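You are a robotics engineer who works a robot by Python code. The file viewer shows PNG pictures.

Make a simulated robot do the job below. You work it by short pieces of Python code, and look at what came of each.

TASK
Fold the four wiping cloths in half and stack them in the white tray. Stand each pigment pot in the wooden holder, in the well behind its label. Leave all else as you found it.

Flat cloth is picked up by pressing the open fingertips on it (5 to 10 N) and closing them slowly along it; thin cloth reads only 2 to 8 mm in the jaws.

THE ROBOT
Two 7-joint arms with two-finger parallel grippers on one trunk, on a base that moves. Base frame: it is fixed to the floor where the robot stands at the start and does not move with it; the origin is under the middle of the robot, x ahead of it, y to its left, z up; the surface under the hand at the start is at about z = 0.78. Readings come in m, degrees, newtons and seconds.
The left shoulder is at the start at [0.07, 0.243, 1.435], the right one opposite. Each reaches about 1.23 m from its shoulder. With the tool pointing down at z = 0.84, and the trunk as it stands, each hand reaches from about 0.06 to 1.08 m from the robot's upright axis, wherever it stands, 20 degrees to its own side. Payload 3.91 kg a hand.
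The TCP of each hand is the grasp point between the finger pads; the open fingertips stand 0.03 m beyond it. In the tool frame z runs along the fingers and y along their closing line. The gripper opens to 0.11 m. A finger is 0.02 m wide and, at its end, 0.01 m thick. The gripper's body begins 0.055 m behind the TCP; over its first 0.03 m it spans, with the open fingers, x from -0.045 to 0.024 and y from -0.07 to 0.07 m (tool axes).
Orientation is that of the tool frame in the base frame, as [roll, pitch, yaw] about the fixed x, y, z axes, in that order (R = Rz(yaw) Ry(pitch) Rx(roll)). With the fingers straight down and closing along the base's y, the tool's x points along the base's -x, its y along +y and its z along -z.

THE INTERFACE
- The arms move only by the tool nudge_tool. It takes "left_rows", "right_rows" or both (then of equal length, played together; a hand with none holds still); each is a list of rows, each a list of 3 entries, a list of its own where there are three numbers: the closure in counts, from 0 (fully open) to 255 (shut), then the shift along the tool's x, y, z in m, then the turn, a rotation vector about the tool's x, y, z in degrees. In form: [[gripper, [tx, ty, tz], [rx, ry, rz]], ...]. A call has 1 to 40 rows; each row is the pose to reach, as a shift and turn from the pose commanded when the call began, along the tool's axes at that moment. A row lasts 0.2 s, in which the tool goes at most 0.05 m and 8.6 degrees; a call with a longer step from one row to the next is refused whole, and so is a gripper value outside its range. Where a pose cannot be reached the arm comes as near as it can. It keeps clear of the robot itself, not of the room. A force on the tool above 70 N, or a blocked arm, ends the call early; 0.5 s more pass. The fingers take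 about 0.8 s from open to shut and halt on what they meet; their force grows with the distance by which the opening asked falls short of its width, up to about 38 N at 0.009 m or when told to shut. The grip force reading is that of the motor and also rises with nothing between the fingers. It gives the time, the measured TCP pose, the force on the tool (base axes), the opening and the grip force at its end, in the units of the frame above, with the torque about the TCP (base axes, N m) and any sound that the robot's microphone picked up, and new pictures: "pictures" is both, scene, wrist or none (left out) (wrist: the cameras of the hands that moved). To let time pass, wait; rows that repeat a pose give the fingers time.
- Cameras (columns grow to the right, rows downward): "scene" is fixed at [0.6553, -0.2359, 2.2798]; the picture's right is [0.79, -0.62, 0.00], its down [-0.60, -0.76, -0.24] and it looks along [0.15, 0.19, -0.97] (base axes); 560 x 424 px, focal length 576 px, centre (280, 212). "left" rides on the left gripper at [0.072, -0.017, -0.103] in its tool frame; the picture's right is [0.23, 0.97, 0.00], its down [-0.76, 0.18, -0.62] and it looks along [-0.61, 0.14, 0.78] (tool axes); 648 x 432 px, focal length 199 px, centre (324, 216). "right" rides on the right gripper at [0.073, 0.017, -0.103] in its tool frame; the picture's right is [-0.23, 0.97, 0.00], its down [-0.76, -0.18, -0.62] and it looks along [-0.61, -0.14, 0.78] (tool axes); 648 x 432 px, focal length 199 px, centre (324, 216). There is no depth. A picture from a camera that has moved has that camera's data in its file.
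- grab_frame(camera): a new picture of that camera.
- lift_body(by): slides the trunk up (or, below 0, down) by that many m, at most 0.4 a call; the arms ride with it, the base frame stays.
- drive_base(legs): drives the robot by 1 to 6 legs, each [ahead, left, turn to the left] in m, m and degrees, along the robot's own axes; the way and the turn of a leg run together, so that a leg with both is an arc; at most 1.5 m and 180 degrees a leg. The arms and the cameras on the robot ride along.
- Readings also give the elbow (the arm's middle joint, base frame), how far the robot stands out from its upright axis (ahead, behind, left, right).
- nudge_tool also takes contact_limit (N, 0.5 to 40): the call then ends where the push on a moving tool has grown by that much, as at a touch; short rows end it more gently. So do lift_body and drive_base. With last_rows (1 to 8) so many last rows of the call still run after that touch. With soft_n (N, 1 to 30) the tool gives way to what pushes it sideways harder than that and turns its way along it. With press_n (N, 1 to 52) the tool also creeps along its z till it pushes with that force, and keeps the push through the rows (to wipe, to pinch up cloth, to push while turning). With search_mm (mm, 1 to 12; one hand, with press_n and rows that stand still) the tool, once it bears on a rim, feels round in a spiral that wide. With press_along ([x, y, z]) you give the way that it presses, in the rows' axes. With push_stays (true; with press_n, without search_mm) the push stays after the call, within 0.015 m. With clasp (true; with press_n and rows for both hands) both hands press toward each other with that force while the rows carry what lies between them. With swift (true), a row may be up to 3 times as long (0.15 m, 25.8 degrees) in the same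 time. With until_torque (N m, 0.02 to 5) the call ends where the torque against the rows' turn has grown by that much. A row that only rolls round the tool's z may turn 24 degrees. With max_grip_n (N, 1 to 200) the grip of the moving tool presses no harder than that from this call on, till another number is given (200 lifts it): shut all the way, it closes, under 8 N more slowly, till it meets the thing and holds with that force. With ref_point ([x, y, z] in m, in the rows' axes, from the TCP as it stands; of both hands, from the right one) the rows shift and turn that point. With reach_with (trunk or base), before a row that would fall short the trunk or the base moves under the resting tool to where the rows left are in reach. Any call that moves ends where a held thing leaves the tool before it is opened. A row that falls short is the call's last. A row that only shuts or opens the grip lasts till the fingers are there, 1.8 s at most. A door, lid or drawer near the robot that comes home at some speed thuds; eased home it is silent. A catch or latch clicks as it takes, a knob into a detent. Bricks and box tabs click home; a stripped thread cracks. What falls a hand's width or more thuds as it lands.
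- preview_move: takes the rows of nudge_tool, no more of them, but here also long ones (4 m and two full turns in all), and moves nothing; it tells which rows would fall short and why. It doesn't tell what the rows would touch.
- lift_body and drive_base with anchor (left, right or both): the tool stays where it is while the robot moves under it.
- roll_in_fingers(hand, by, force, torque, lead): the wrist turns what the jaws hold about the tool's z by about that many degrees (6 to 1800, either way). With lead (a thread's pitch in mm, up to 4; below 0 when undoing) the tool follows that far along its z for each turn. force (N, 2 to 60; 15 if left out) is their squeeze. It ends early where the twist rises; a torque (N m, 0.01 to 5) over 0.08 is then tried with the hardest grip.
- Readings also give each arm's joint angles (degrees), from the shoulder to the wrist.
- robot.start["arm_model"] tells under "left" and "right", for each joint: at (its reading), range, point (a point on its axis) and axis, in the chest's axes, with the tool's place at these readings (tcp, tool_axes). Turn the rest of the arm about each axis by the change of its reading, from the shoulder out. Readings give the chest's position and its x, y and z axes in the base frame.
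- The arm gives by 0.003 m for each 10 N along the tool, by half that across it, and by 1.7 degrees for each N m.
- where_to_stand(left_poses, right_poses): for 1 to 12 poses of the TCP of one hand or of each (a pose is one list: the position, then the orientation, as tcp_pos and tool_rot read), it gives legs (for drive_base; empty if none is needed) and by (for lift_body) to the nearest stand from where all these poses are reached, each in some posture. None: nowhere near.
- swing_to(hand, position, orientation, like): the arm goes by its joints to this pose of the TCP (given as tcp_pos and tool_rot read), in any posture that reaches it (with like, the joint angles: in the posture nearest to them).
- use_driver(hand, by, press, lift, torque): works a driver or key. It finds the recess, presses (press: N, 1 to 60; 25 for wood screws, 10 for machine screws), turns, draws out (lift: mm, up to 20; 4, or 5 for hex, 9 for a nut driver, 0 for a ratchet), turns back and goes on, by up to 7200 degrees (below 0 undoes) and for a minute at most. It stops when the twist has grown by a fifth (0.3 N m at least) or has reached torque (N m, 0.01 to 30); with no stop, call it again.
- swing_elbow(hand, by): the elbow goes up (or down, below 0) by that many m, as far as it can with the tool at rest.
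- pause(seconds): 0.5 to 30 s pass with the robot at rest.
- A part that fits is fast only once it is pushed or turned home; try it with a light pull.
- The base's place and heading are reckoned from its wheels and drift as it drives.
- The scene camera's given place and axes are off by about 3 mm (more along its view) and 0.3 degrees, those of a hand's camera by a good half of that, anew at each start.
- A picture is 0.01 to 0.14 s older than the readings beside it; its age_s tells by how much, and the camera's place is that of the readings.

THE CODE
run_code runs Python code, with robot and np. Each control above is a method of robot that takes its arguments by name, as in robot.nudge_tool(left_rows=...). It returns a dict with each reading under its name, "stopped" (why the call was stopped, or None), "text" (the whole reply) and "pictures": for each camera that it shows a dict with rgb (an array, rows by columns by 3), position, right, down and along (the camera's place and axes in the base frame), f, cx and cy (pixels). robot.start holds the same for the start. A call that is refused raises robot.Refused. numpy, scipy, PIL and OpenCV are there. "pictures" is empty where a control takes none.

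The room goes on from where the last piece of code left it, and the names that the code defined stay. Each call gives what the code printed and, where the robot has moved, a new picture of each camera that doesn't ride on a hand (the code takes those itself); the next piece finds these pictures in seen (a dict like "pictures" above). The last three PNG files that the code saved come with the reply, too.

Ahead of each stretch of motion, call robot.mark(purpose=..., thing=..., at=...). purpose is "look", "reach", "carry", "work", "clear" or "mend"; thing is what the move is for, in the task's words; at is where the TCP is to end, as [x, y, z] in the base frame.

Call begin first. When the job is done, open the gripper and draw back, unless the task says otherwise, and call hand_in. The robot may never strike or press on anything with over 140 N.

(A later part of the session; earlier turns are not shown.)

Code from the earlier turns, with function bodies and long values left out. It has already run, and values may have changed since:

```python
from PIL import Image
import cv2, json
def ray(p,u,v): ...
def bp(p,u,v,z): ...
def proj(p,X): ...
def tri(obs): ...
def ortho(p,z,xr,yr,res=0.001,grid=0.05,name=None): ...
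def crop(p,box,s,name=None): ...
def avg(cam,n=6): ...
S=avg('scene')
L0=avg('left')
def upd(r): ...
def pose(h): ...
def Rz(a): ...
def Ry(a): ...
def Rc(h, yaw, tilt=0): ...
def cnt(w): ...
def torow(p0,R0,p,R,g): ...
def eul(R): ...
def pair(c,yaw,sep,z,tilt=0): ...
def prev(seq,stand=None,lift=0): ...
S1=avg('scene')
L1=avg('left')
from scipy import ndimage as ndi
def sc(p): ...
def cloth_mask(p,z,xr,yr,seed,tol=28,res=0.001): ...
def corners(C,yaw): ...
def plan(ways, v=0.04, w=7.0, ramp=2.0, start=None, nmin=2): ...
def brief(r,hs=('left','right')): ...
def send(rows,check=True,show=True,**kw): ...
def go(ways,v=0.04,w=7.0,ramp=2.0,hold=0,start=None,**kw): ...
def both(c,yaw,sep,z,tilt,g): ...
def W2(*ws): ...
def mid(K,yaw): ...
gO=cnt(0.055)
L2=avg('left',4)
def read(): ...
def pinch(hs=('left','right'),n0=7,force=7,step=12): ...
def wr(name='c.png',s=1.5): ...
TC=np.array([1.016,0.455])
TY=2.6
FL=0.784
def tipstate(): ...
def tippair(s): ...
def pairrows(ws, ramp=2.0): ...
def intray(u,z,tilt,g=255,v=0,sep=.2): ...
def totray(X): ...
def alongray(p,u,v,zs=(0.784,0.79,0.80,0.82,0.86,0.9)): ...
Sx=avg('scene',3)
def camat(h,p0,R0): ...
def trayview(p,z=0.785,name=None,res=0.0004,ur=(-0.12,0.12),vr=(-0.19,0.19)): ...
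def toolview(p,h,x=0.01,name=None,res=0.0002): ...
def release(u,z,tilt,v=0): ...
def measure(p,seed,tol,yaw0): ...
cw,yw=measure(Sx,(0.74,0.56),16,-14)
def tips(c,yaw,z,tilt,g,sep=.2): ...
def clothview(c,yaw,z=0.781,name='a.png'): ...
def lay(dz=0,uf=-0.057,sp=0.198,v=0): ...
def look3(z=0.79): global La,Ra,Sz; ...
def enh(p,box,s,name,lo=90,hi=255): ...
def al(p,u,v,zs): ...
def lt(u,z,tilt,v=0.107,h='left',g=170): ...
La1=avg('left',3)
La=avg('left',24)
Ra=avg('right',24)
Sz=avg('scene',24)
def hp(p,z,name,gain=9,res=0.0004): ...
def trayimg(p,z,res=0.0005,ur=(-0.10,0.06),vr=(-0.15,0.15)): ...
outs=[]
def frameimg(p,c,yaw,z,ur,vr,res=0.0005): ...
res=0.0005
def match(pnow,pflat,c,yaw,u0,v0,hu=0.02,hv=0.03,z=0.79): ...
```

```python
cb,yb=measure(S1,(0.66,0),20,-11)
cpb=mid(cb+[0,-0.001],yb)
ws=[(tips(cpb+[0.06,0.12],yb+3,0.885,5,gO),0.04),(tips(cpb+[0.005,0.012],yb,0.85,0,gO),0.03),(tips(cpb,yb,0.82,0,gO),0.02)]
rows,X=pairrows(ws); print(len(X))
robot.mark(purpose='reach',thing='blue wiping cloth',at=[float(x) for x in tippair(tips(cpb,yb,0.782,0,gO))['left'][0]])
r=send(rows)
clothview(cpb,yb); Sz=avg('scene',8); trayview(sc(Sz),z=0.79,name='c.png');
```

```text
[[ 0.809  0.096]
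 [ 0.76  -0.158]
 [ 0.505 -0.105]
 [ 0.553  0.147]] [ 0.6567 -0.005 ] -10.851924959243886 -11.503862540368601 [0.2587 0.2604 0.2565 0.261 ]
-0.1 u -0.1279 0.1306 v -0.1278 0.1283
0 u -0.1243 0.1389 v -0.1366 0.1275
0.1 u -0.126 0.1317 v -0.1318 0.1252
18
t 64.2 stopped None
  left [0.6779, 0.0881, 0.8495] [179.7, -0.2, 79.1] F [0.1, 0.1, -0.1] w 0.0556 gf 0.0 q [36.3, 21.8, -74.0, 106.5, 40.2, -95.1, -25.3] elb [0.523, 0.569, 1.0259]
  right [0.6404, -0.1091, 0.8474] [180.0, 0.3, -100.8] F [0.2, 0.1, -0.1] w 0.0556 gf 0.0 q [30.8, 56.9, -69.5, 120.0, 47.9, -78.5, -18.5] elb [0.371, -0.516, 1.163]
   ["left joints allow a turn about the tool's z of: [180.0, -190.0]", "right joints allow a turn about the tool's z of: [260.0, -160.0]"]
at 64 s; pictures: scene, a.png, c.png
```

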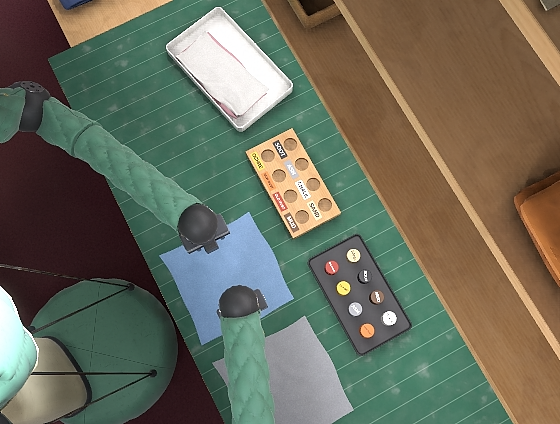

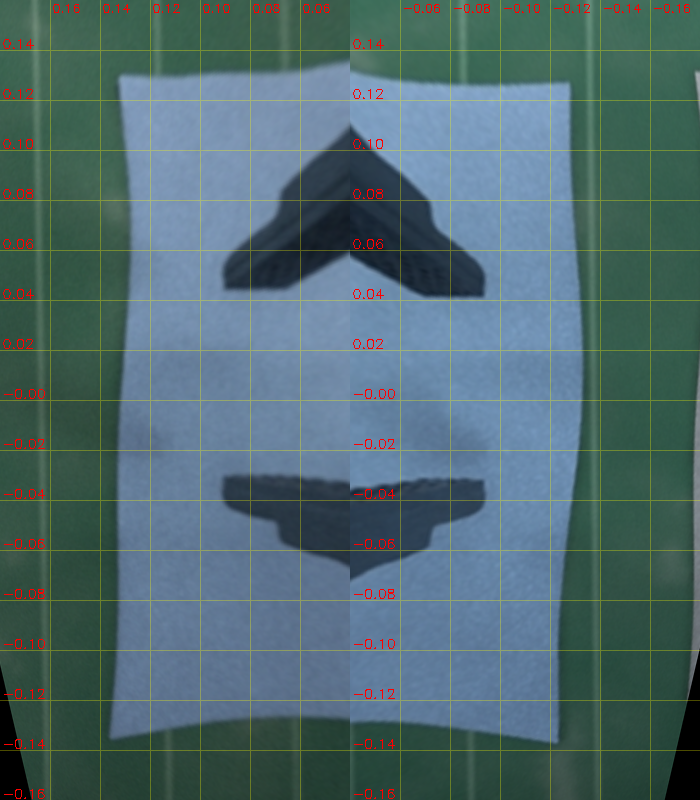

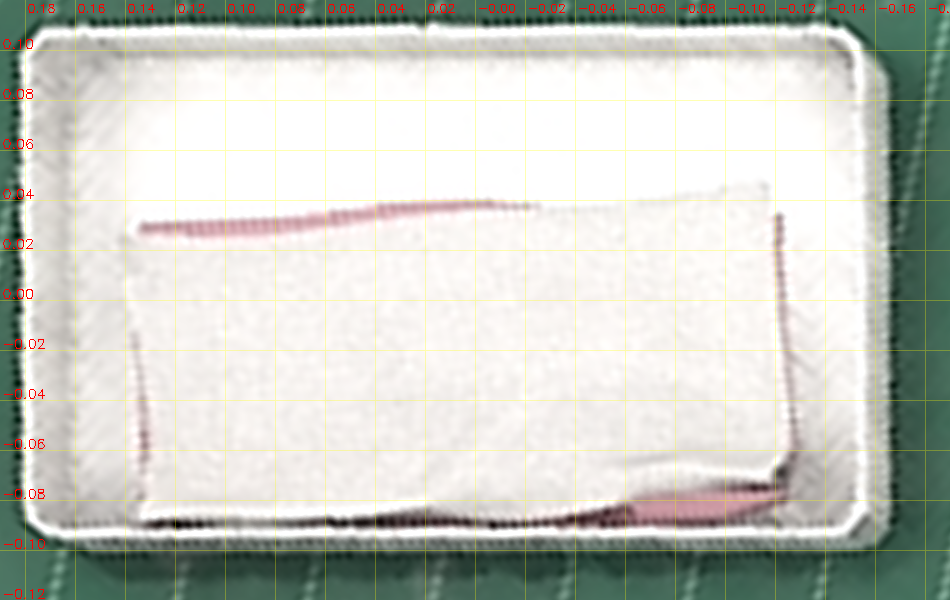

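```python
cpb2=cpb+Rz(yb).apply([-0.002,0,0])[:2]
rows,X=pairrows([(tips(cpb2,yb,0.785,0,gO),0.02)]); r=send(rows,show=False)
r=pinch(n0=4)
clothview(cpb2,yb); La,Ra=wr()
```

```text
t 73.9 stopped None
  left [0.6747, 0.0882, 0.8115] [-179.7, 0.2, 79.1] F [-2.9, -0.4, 8.9] w 0.0066 gf 4.7 q [34.8, 21.5, -74.9, 103.0, 39.2, -91.7, -26.7] elb [0.512, 0.566, 1.017]
  right [0.6387, -0.1077, 0.8116] [-179.9, 0.0, -100.7] F [-0.7, -1.0, 5.3] w 0.0024 gf 37.7 q [29.3, 55.2, -70.4, 116.6, 45.7, -76.5, -19.3] elb [0.369, -0.506, 1.147]
   ["left joints allow a turn about the tool's z of: [180.0, -190.0]", "right joints allow a turn about the tool's z of: [260.0, -180.0]"]
at 74 s; pictures: scene, a.png, c.png
```

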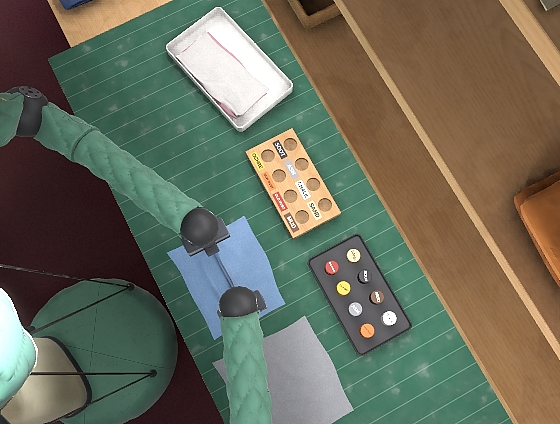

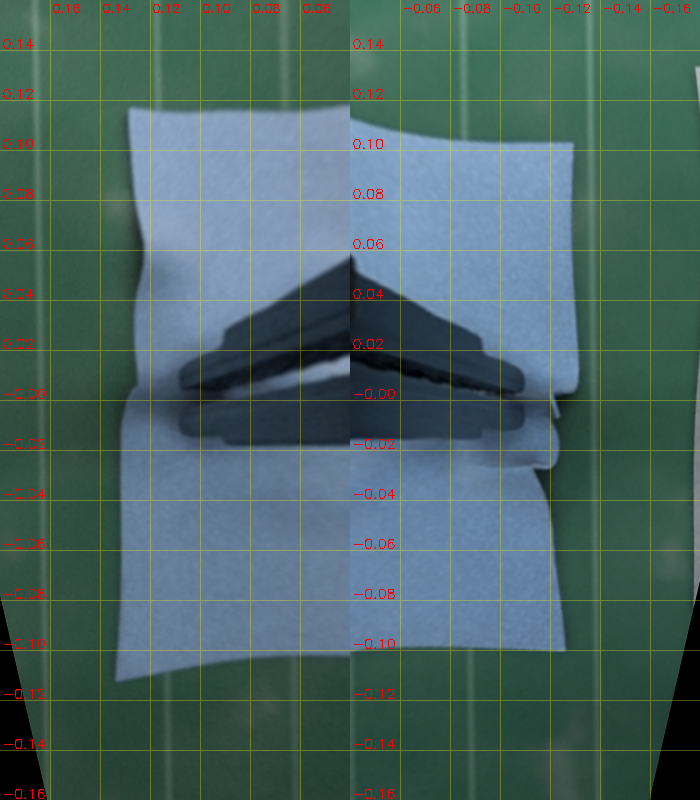

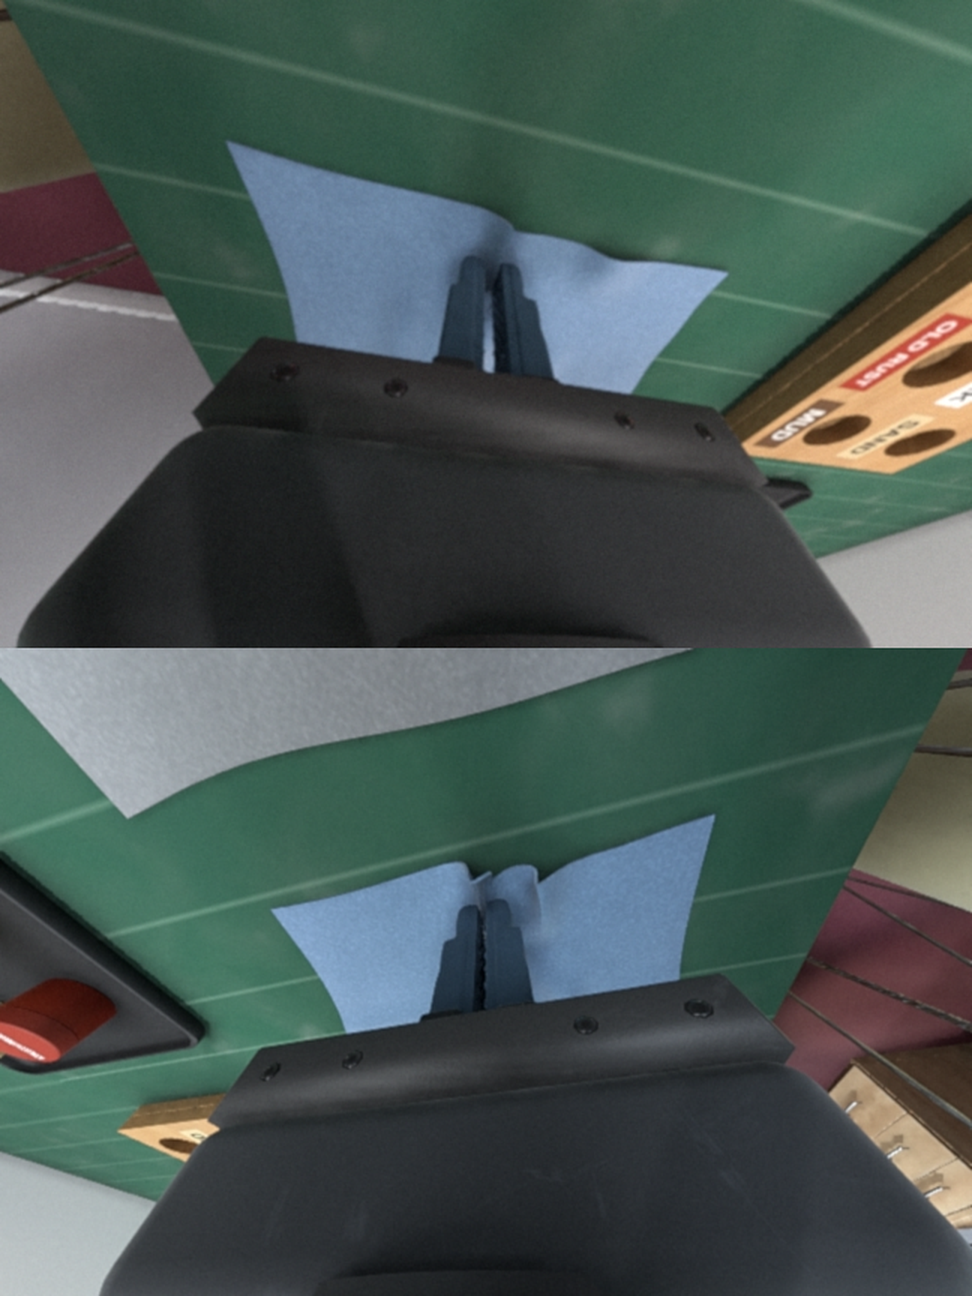

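```python
print(r['text'])
r=upd(robot.pause(seconds=0.5)); brief(r)
La=avg('left',8);Ra=avg('right',8)
enh(La,(250,110,440,260),6,'a.png',10,190); enh(Ra,(240,110,410,260),6,'b.png',10,200); enh(avg('scene',6),(160,205,295,345),7,'c.png',0,230)
```

```text
t: 73.9
left_tcp_pos: [0.6747, 0.0882, 0.8115]
left_tool_rot: [-179.7, 0.2, 79.1]
left_ft_force: [-2.9, -0.4, 8.9]
left_mean force: [-1.31, -0.03, 6.69]
left_torque: [0.06, 0.06, 0.02]
left_width: 0.0066
left_grip_force: 4.7
left_joint angles: [34.8, 21.5, -74.9, 103.0, 39.2, -91.7, -26.7]
left_elbow: [0.512, 0.566, 1.017]
right_tcp_pos: [0.6387, -0.1077, 0.8116]
right_tool_rot: [-179.9, 0.0, -100.7]
right_ft_force: [-0.7, -1.0, 5.3]
right_mean force: [-0.73, -0.7, 6.67]
right_torque: [-0.1, 0.06, -0.02]
right_width: 0.0024
right_grip_force: 37.7
right_joint angles: [29.3, 55.2, -70.4, 116.6, 45.7, -76.5, -19.3]
right_elbow: [0.369, -0.506, 1.147]
left joints allow a turn about the tool's z of: [180.0, -190.0]
right joints allow a turn about the tool's z of: [260.0, -180.0]
trunk travel left (down, up): [-0.88, 0.06]
robot x, y, heading: [0.1319, 0.1621, -1.1]
stands out: [0.6, 0.27, 0.49, 0.76]
chest position: [0.1411, 0.1604, 1.4346]
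chest axes: [[0.9999, -0.0144, -0.0056], [0.0144, 0.9999, 0.0023], [0.0056, -0.0024, 1.0]]
t 74.4 stopped None
  left [0.6747, 0.0882, 0.8115] [-179.7, 0.2, 79.1] F [-2.9, -0.4, 8.4] w 0.0066 gf 5.0 q [34.8, 21.5, -74.9, 103.0, 39.2, -91.7, -26.7] elb [0.512, 0.566, 1.017]
  right [0.6387, -0.1077, 0.8116] [180.0, 0.0, -100.7] F [-0.9, -1.2, 6.1] w 0.0024 gf 37.5 q [29.3, 55.2, -70.4, 116.6, 45.8, -76.5, -19.3] elb [0.369, -0.506, 1.147]
at 74 s; pictures: scene, a.png, b.png, c.png
```

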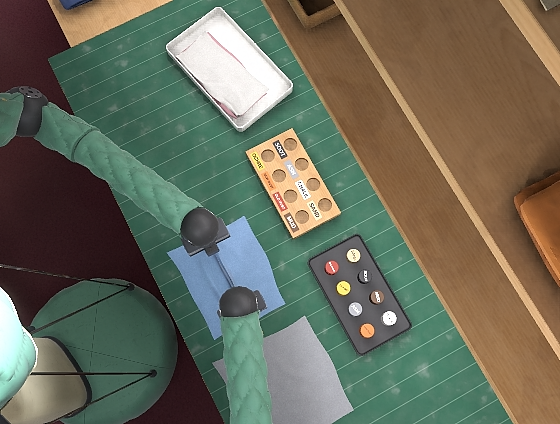

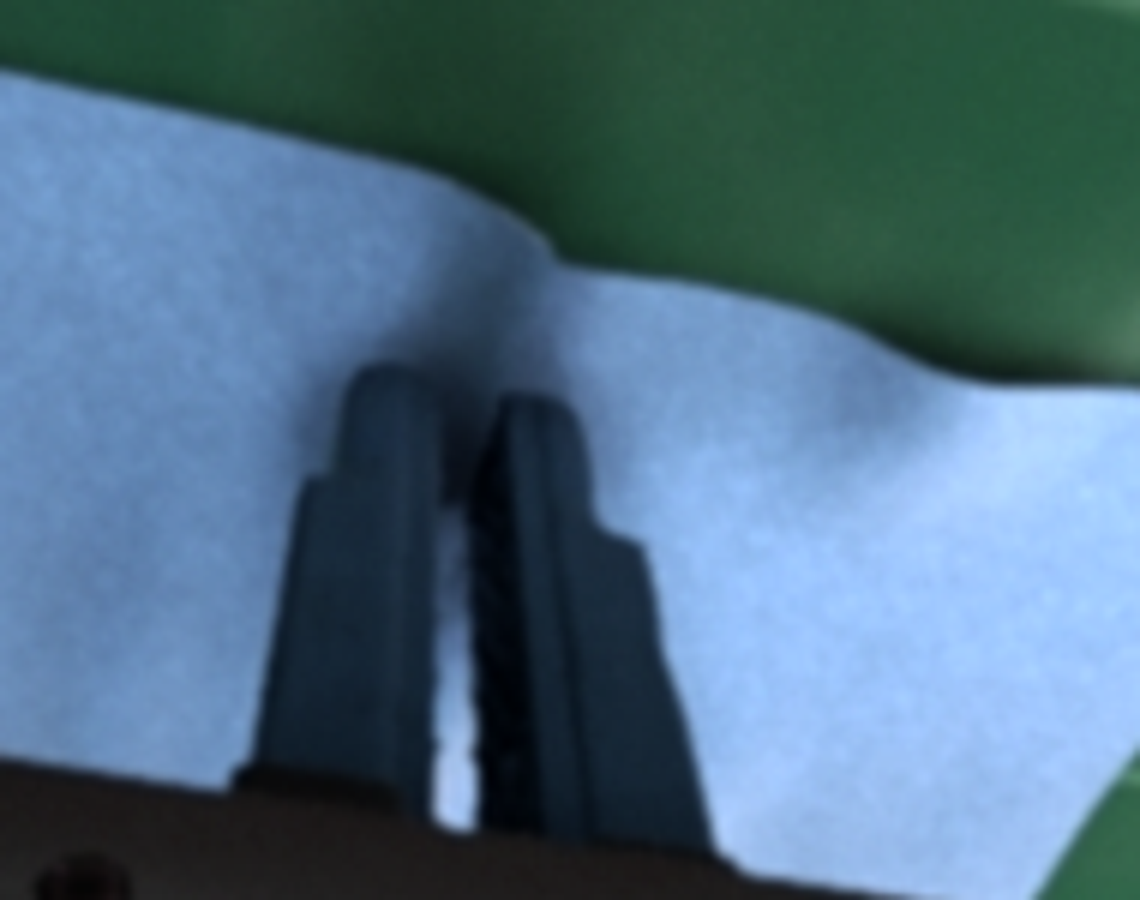

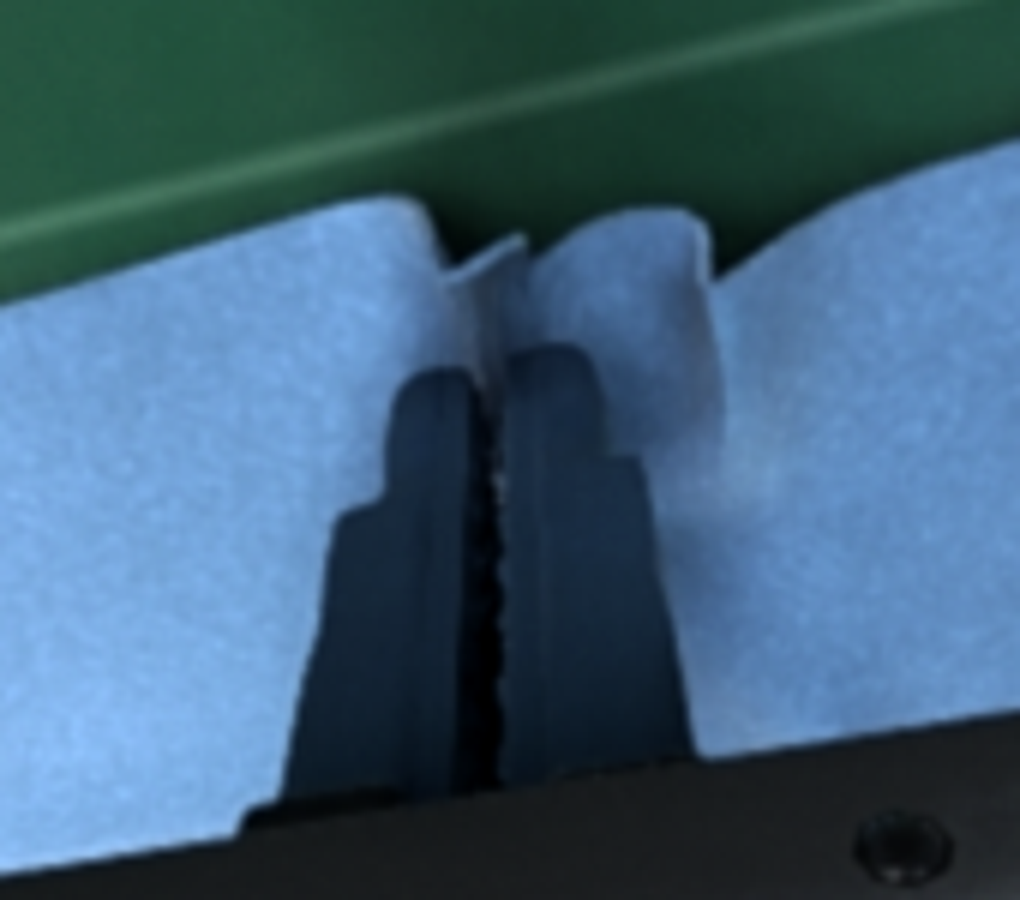

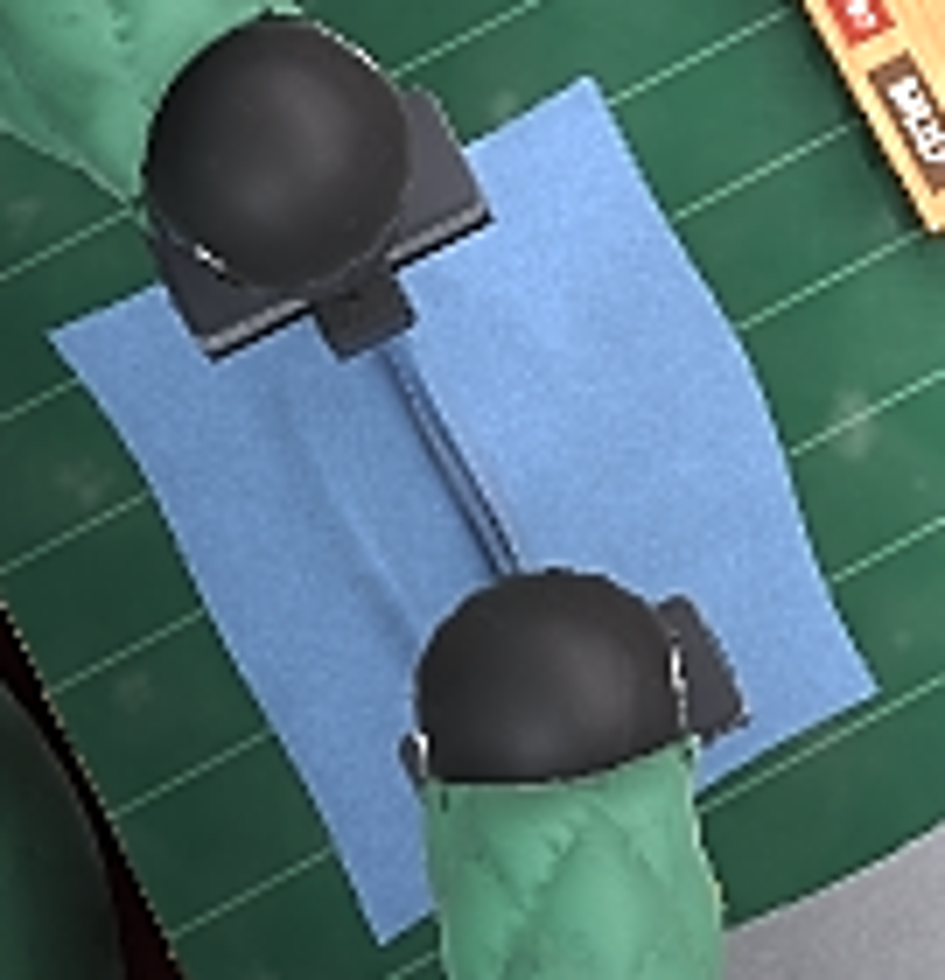

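```python
pL,RL=pair(cpb2,yb,.2,0.823)[0]
robot.mark(purpose='mend',thing='blue wiping cloth (pinch anew with the left hand)',at=[float(pL[0]),float(pL[1]),0.812])
p0,R0_=pose('left')
rows={'left':[torow(p0,R0_,p0+[0,0,0.007],R0_,235),torow(p0,R0_,pL,RL,200),torow(p0,R0_,pL,RL,160),torow(p0,R0_,pL,RL,gO),torow(p0,R0_,pL,RL,gO)]}
r=send(rows); brief(r,['right'])
clothview(cpb2,yb); La=avg('left',5); enh(La,(230,100,460,260),5,'b.png',10,190)
```

```text
t 75.7 stopped None
  left [0.6765, 0.0884, 0.8198] [179.9, -0.1, 79.1] F [0.1, -0.2, -0.1] w 0.0549 gf 0.0 q [35.2, 21.6, -74.8, 103.9, 39.0, -92.5, -26.3] elb [0.514, 0.567, 1.019]
   ["left joints allow a turn about the tool's z of: [180.0, -190.0]"]
t 75.7 stopped None
  right [0.6388, -0.1077, 0.8116] [180.0, 0.0, -100.7] F [-1.5, -0.9, 6.2] w 0.0024 gf 37.9 q [29.3, 55.3, -70.4, 116.7, 45.7, -76.5, -19.3] elb [0.369, -0.507, 1.148]
   ["left joints allow a turn about the tool's z of: [180.0, -190.0]"]
at 76 s; pictures: scene, a.png, b.png
```

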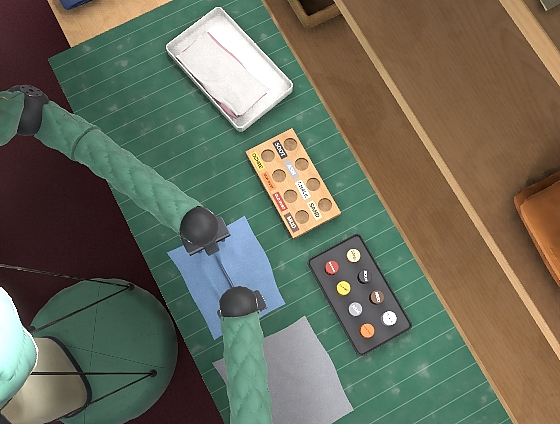

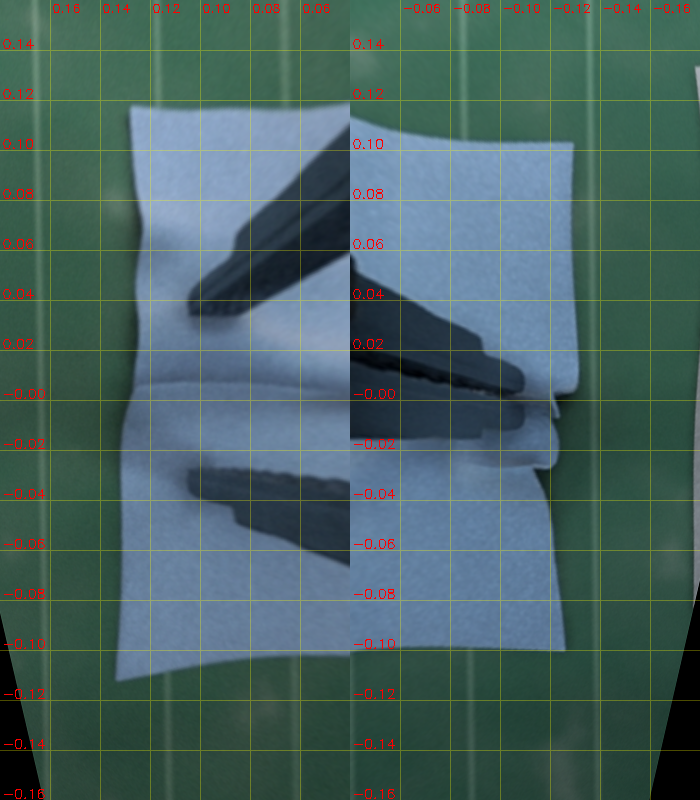

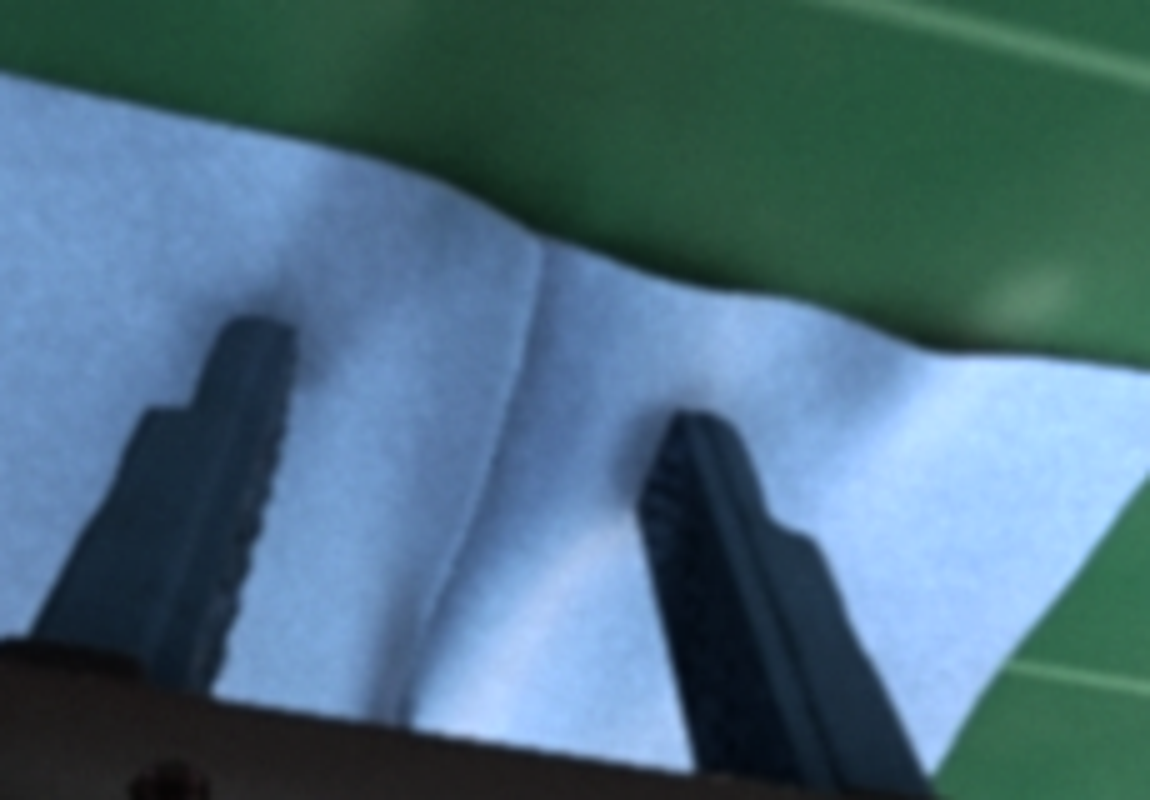

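```python
c3=cpb2+Rz(yb).apply([0.004,0,0])[:2]
pL,RL=pair(c3,yb,.2,0.8145)[0]
r=go({'left':[(pL,RL,cnt(0.046))]},v=0.01,show=False)
r=pinch(hs=('left',),n0=4); brief(r,['right'])
clothview(cpb2,yb); La=avg('left',5); enh(La,(230,100,460,260),5,'b.png',10,190)
```

```text
t 81.5 stopped None
  left [0.6801, 0.0862, 0.8118] [179.8, -0.2, 79.4] F [1.6, -1.0, 7.2] w 0.0028 gf 37.7 q [35.1, 21.2, -74.9, 102.6, 38.7, -91.8, -26.4] elb [0.514, 0.563, 1.018]
   ["left joints allow a turn about the tool's z of: [180.0, -190.0]"]
t 81.5 stopped None
  right [0.6388, -0.1076, 0.8116] [180.0, 0.0, -100.7] F [-1.1, -0.8, 6.3] w 0.0024 gf 37.8 q [29.3, 55.3, -70.4, 116.7, 45.7, -76.5, -19.3] elb [0.369, -0.507, 1.147]
   ["left joints allow a turn about the tool's z of: [180.0, -190.0]"]
at 82 s; pictures: scene, a.png, b.png
```

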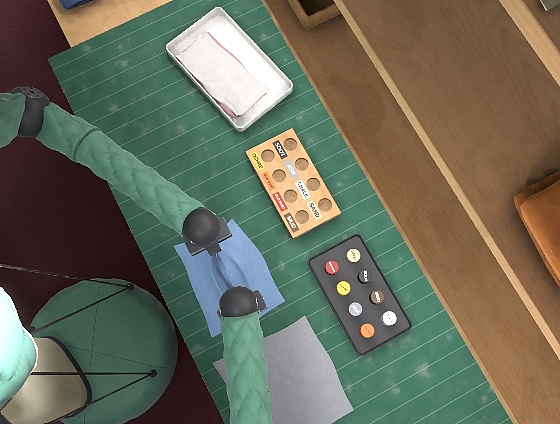

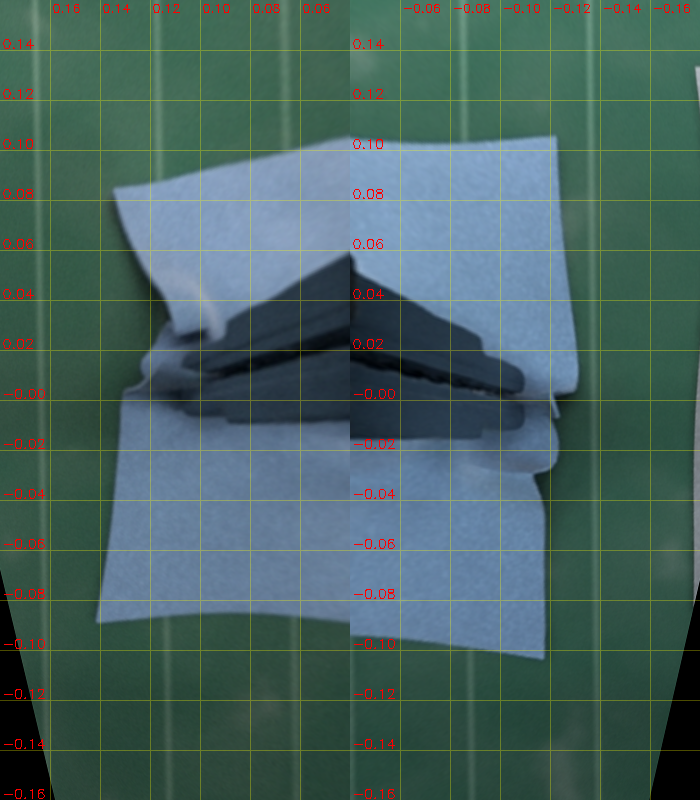

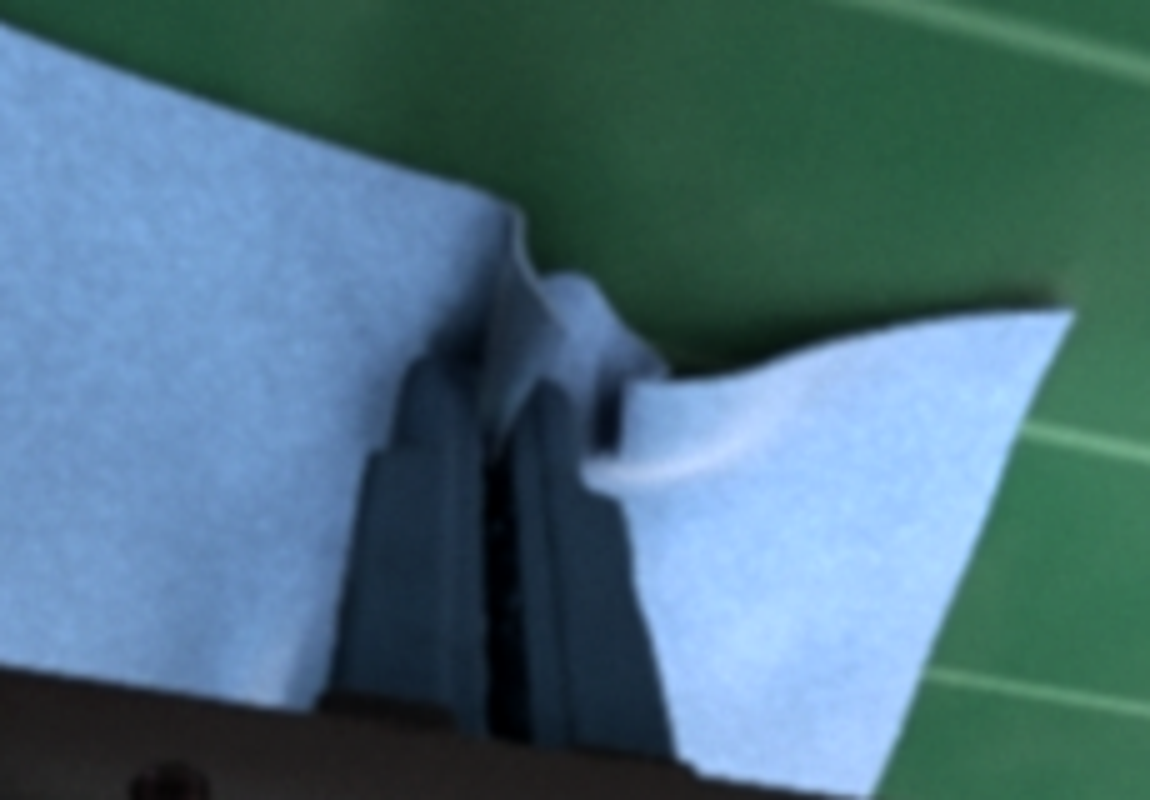

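```python
s0=tipstate(); print(s0)
rows,X=pairrows([(tips(s0[:2],s0[3],0.87,0,255,0.198),0.018),(tips(s0[:2]+[0.015,0.03],s0[3]+1,0.94,2,255,0.198),0.02)],ramp=3)
robot.mark(purpose='work',thing='blue wiping cloth (fold in half)',at=[float(x) for x in tippair(X[-1])['left'][0]])
r=send(rows)
La=avg('left',5);Ra=avg('right',5);Sz=avg('scene',5)
enh(La,(250,60,390,250),6,'a.png',10,190);enh(Ra,(260,60,400,250),6,'b.png',10,200); enh(Sz,(140,170,290,320),6,'c.png',0,230)
```

```text
[  0.6595  -0.0107   0.7817 -12.0596   0.0974   0.1983 255.    ]
t 84.4 stopped None
  left [0.6931, 0.1167, 0.9668] [178.5, 0.1, 78.6] F [-0.1, -1.4, -0.2] w 0.0028 gf 38.2 q [40.9, 24.6, -68.9, 115.9, 46.6, -103.5, -23.8] elb [0.551, 0.594, 1.062]
  right [0.6541, -0.0781, 0.9671] [-178.0, 0.2, -101.3] F [0.5, 1.6, -0.3] w 0.0024 gf 37.9 q [36.5, 56.4, -64.9, 128.8, 53.1, -89.4, -13.7] elb [0.401, -0.515, 1.182]
   ["left joints allow a turn about the tool's z of: [170.0, -210.0]", "right joints allow a turn about the tool's z of: [210.0, -170.0]"]
at 85 s; pictures: scene, a.png, b.png, c.png
```

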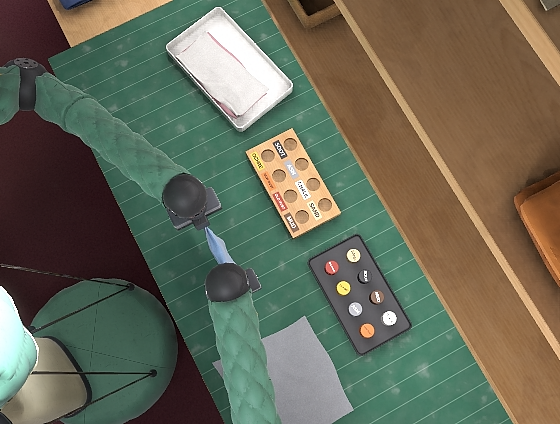

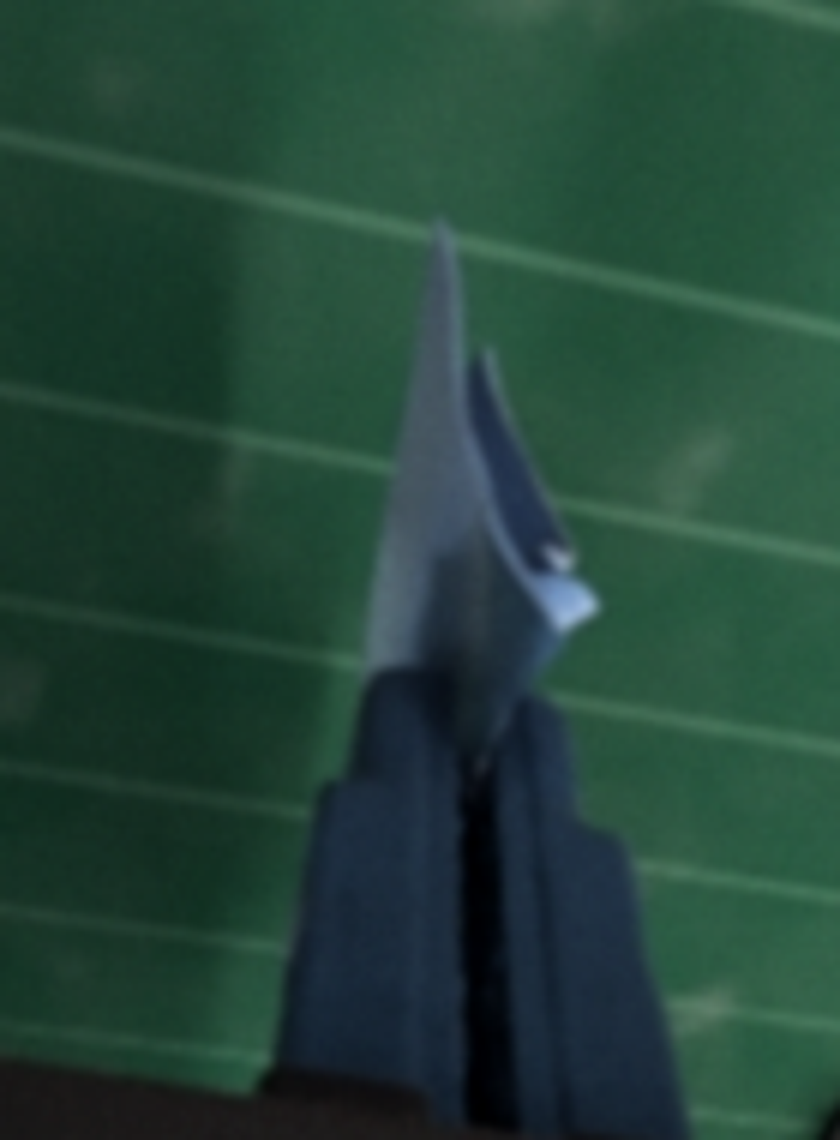

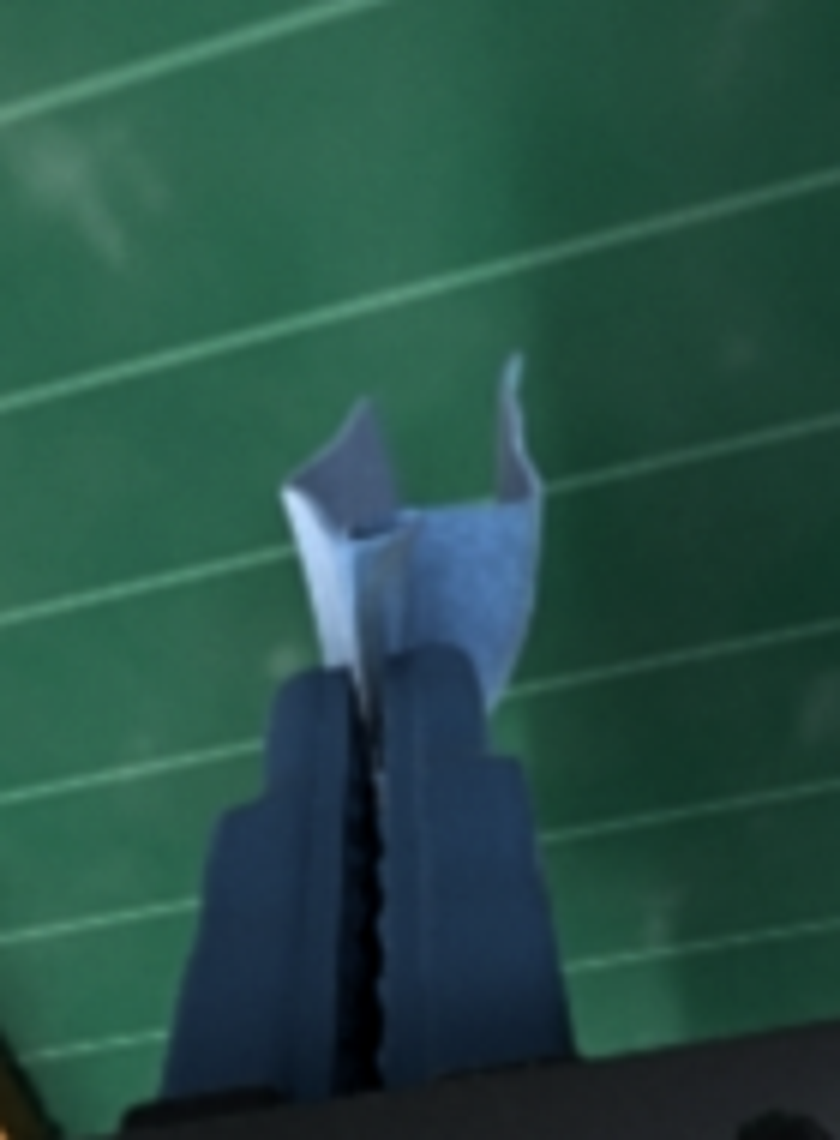

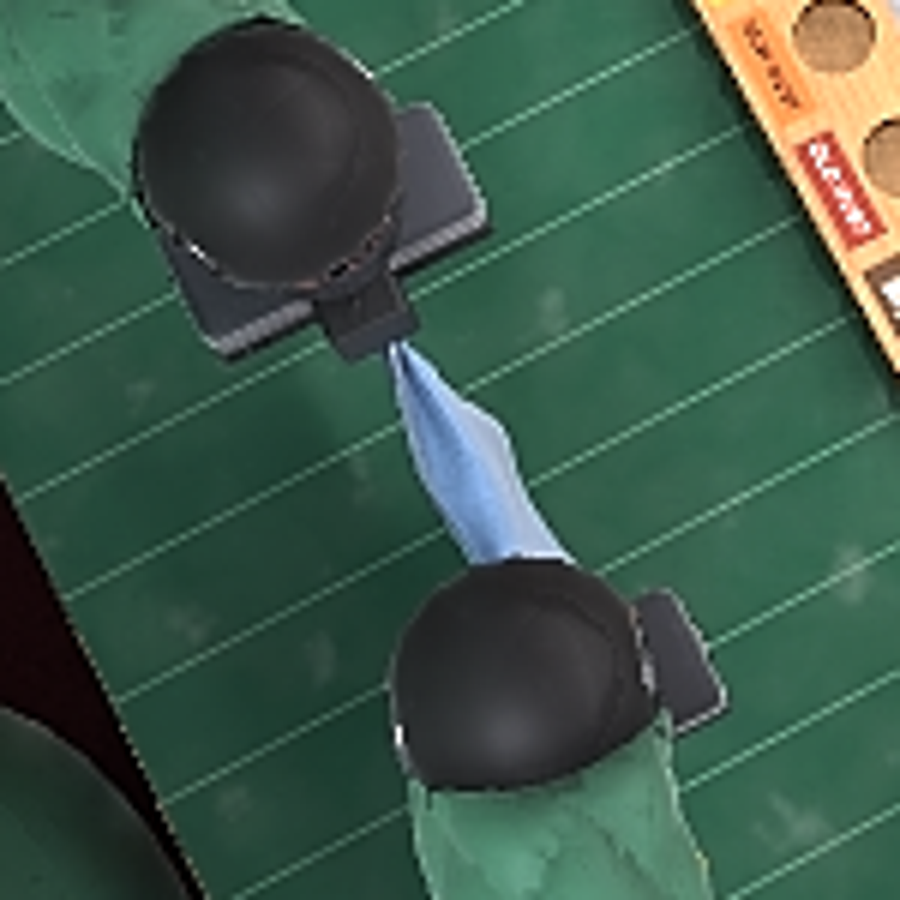

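```python
sp=0.197
ws=[(tips((0.80,0.30),-3,0.95,8,255,sp),0.036),(intray(-0.07,0.952,14,sep=sp),0.032),(intray(0.04,FL+0.139,20,sep=sp),0.025),(intray(0.078,FL+0.123,20,sep=sp),0.014),(intray(0.087,FL+0.116,20,sep=sp),0.008)]
rows,X=pairrows(ws); print(len(X))
robot.mark(purpose='carry',thing='folded blue wiping cloth to the white tray',at=[float(x) for x in tippair(X[-1])['left'][0]])
r=send(rows)
La=avg('left',3);Ra=avg('right',3)
crop(La,(200,60,380,250),5,'a.png');crop(Ra,(290,70,470,250),5,'b.png')
Sy=avg('scene',3); crop(Sy,(160,0,320,140),6,'c.png')
```

```text
27
t 90.7 stopped None
  left [1.0867, 0.5614, 0.9277] [160.1, 0.3, 92.9] F [0.2, -1.8, -0.9] w 0.0028 gf 38.2 q [48.0, 41.0, -53.7, 73.9, 49.3, -68.5, -60.3] elb [0.544, 0.733, 1.166]
  right [1.0965, 0.3631, 0.9263] [-160.0, -0.3, -87.4] F [-0.7, 1.9, 0.4] w 0.0024 gf 38.3 q [60.9, -5.5, -72.3, 47.6, 39.4, -70.7, -39.8] elb [0.674, 0.001, 1.186]
   ["left joints allow a turn about the tool's z of: [120.0, -290.0]", "right joints allow a turn about the tool's z of: [230.0, -140.0]"]
at 91 s; pictures: scene, a.png, b.png, c.png
```

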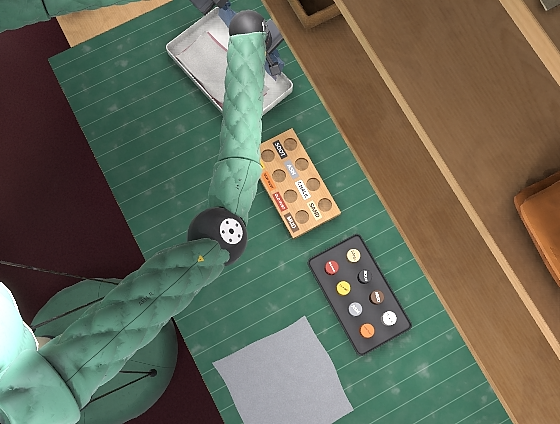

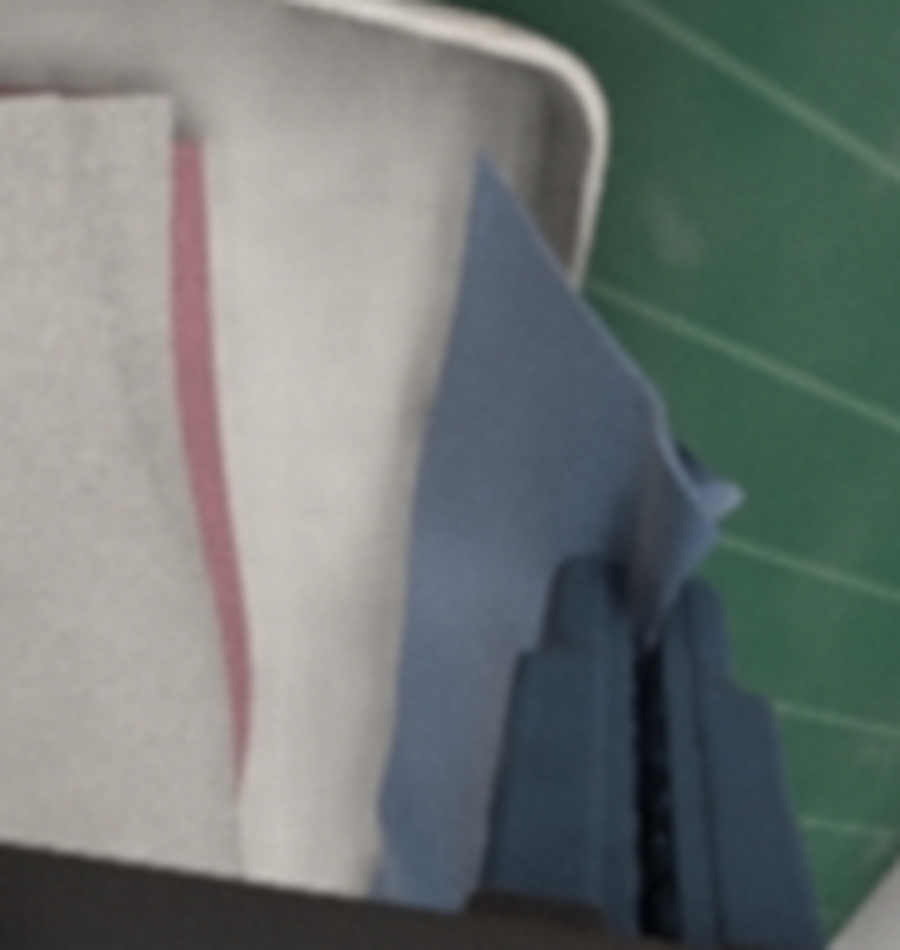

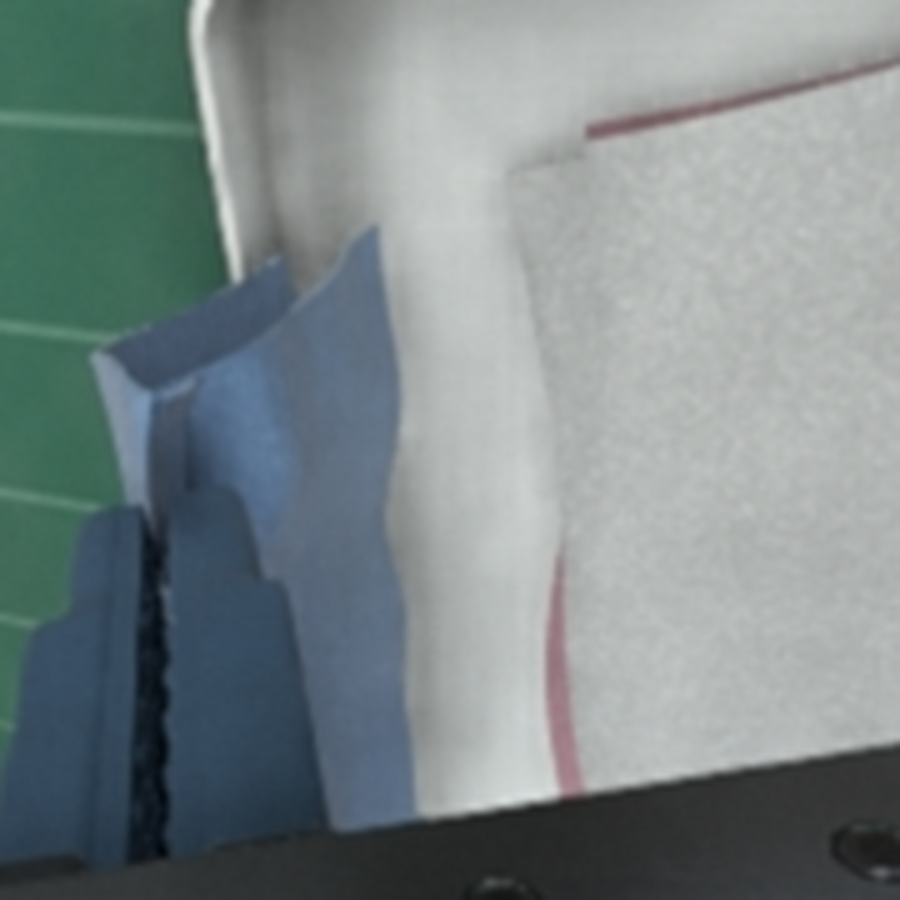

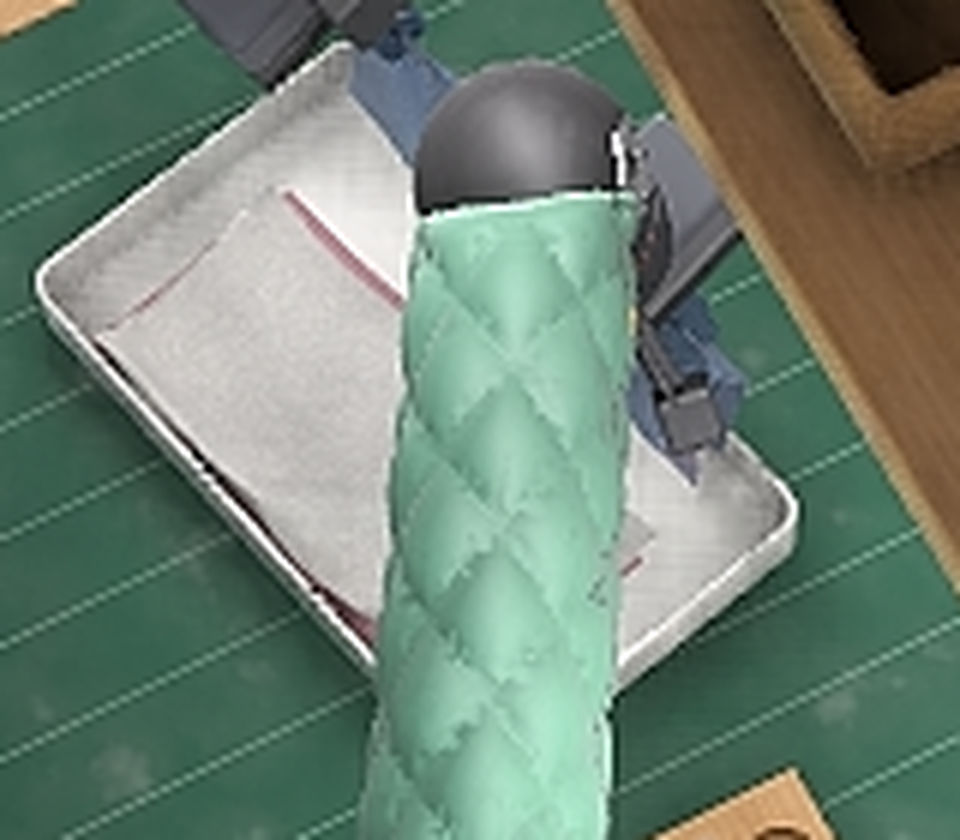

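```python
def lay2(dz=0,uf=-0.043,sp=0.1965,v=0):
    W=[(0.068,0.108,22,0.010),(0.045,0.099,25,0.012),(0.022,0.087,29,0.012),(-0.008,0.066+dz*.5,36,0.013),(-0.03,0.048+dz,43,0.012),(uf-0.002,0.034+dz,48,0.010),(uf,0.027+dz,50,0.008)]
    return pairrows([(intray(u,FL+h,t,255,v,sp),s) for u,h,t,s in W])
rows,X=lay2()
robot.mark(purpose='work',thing='blue wiping cloth (lay it folded on the stack)',at=[float(x) for x in tippair(X[-1])['left'][0]])
r=send(rows)
La=avg('left',3);Ra=avg('right',3)
crop(La,(260,60,480,280),4,'a.png');crop(Ra,(170,60,390,280),4,'b.png');trayview(sc(avg('scene',3)),z=0.792,name='c.png');
```

```text
t 96.0 stopped None
  left [0.9454, 0.5484, 0.8299] [130.1, -0.1, 92.4] F [-0.1, -0.7, -0.9] w 0.0028 gf 37.8 q [22.5, 48.5, -48.4, 93.7, 5.9, -42.3, -29.0] elb [0.38, 0.789, 1.095]
  right [0.954, 0.3511, 0.8313] [-130.1, 0.1, -87.3] F [-1.3, 1.2, 1.2] w 0.0024 gf 37.8 q [48.6, 6.1, -85.8, 74.4, -1.2, -65.3, -5.7] elb [0.6069, -0.106, 1.08]
   ["left joints allow a turn about the tool's z of: [220.0, -200.0]", "right joints allow a turn about the tool's z of: [130.0, -210.0]"]
at 96 s; pictures: scene, a.png, b.png, c.png
```

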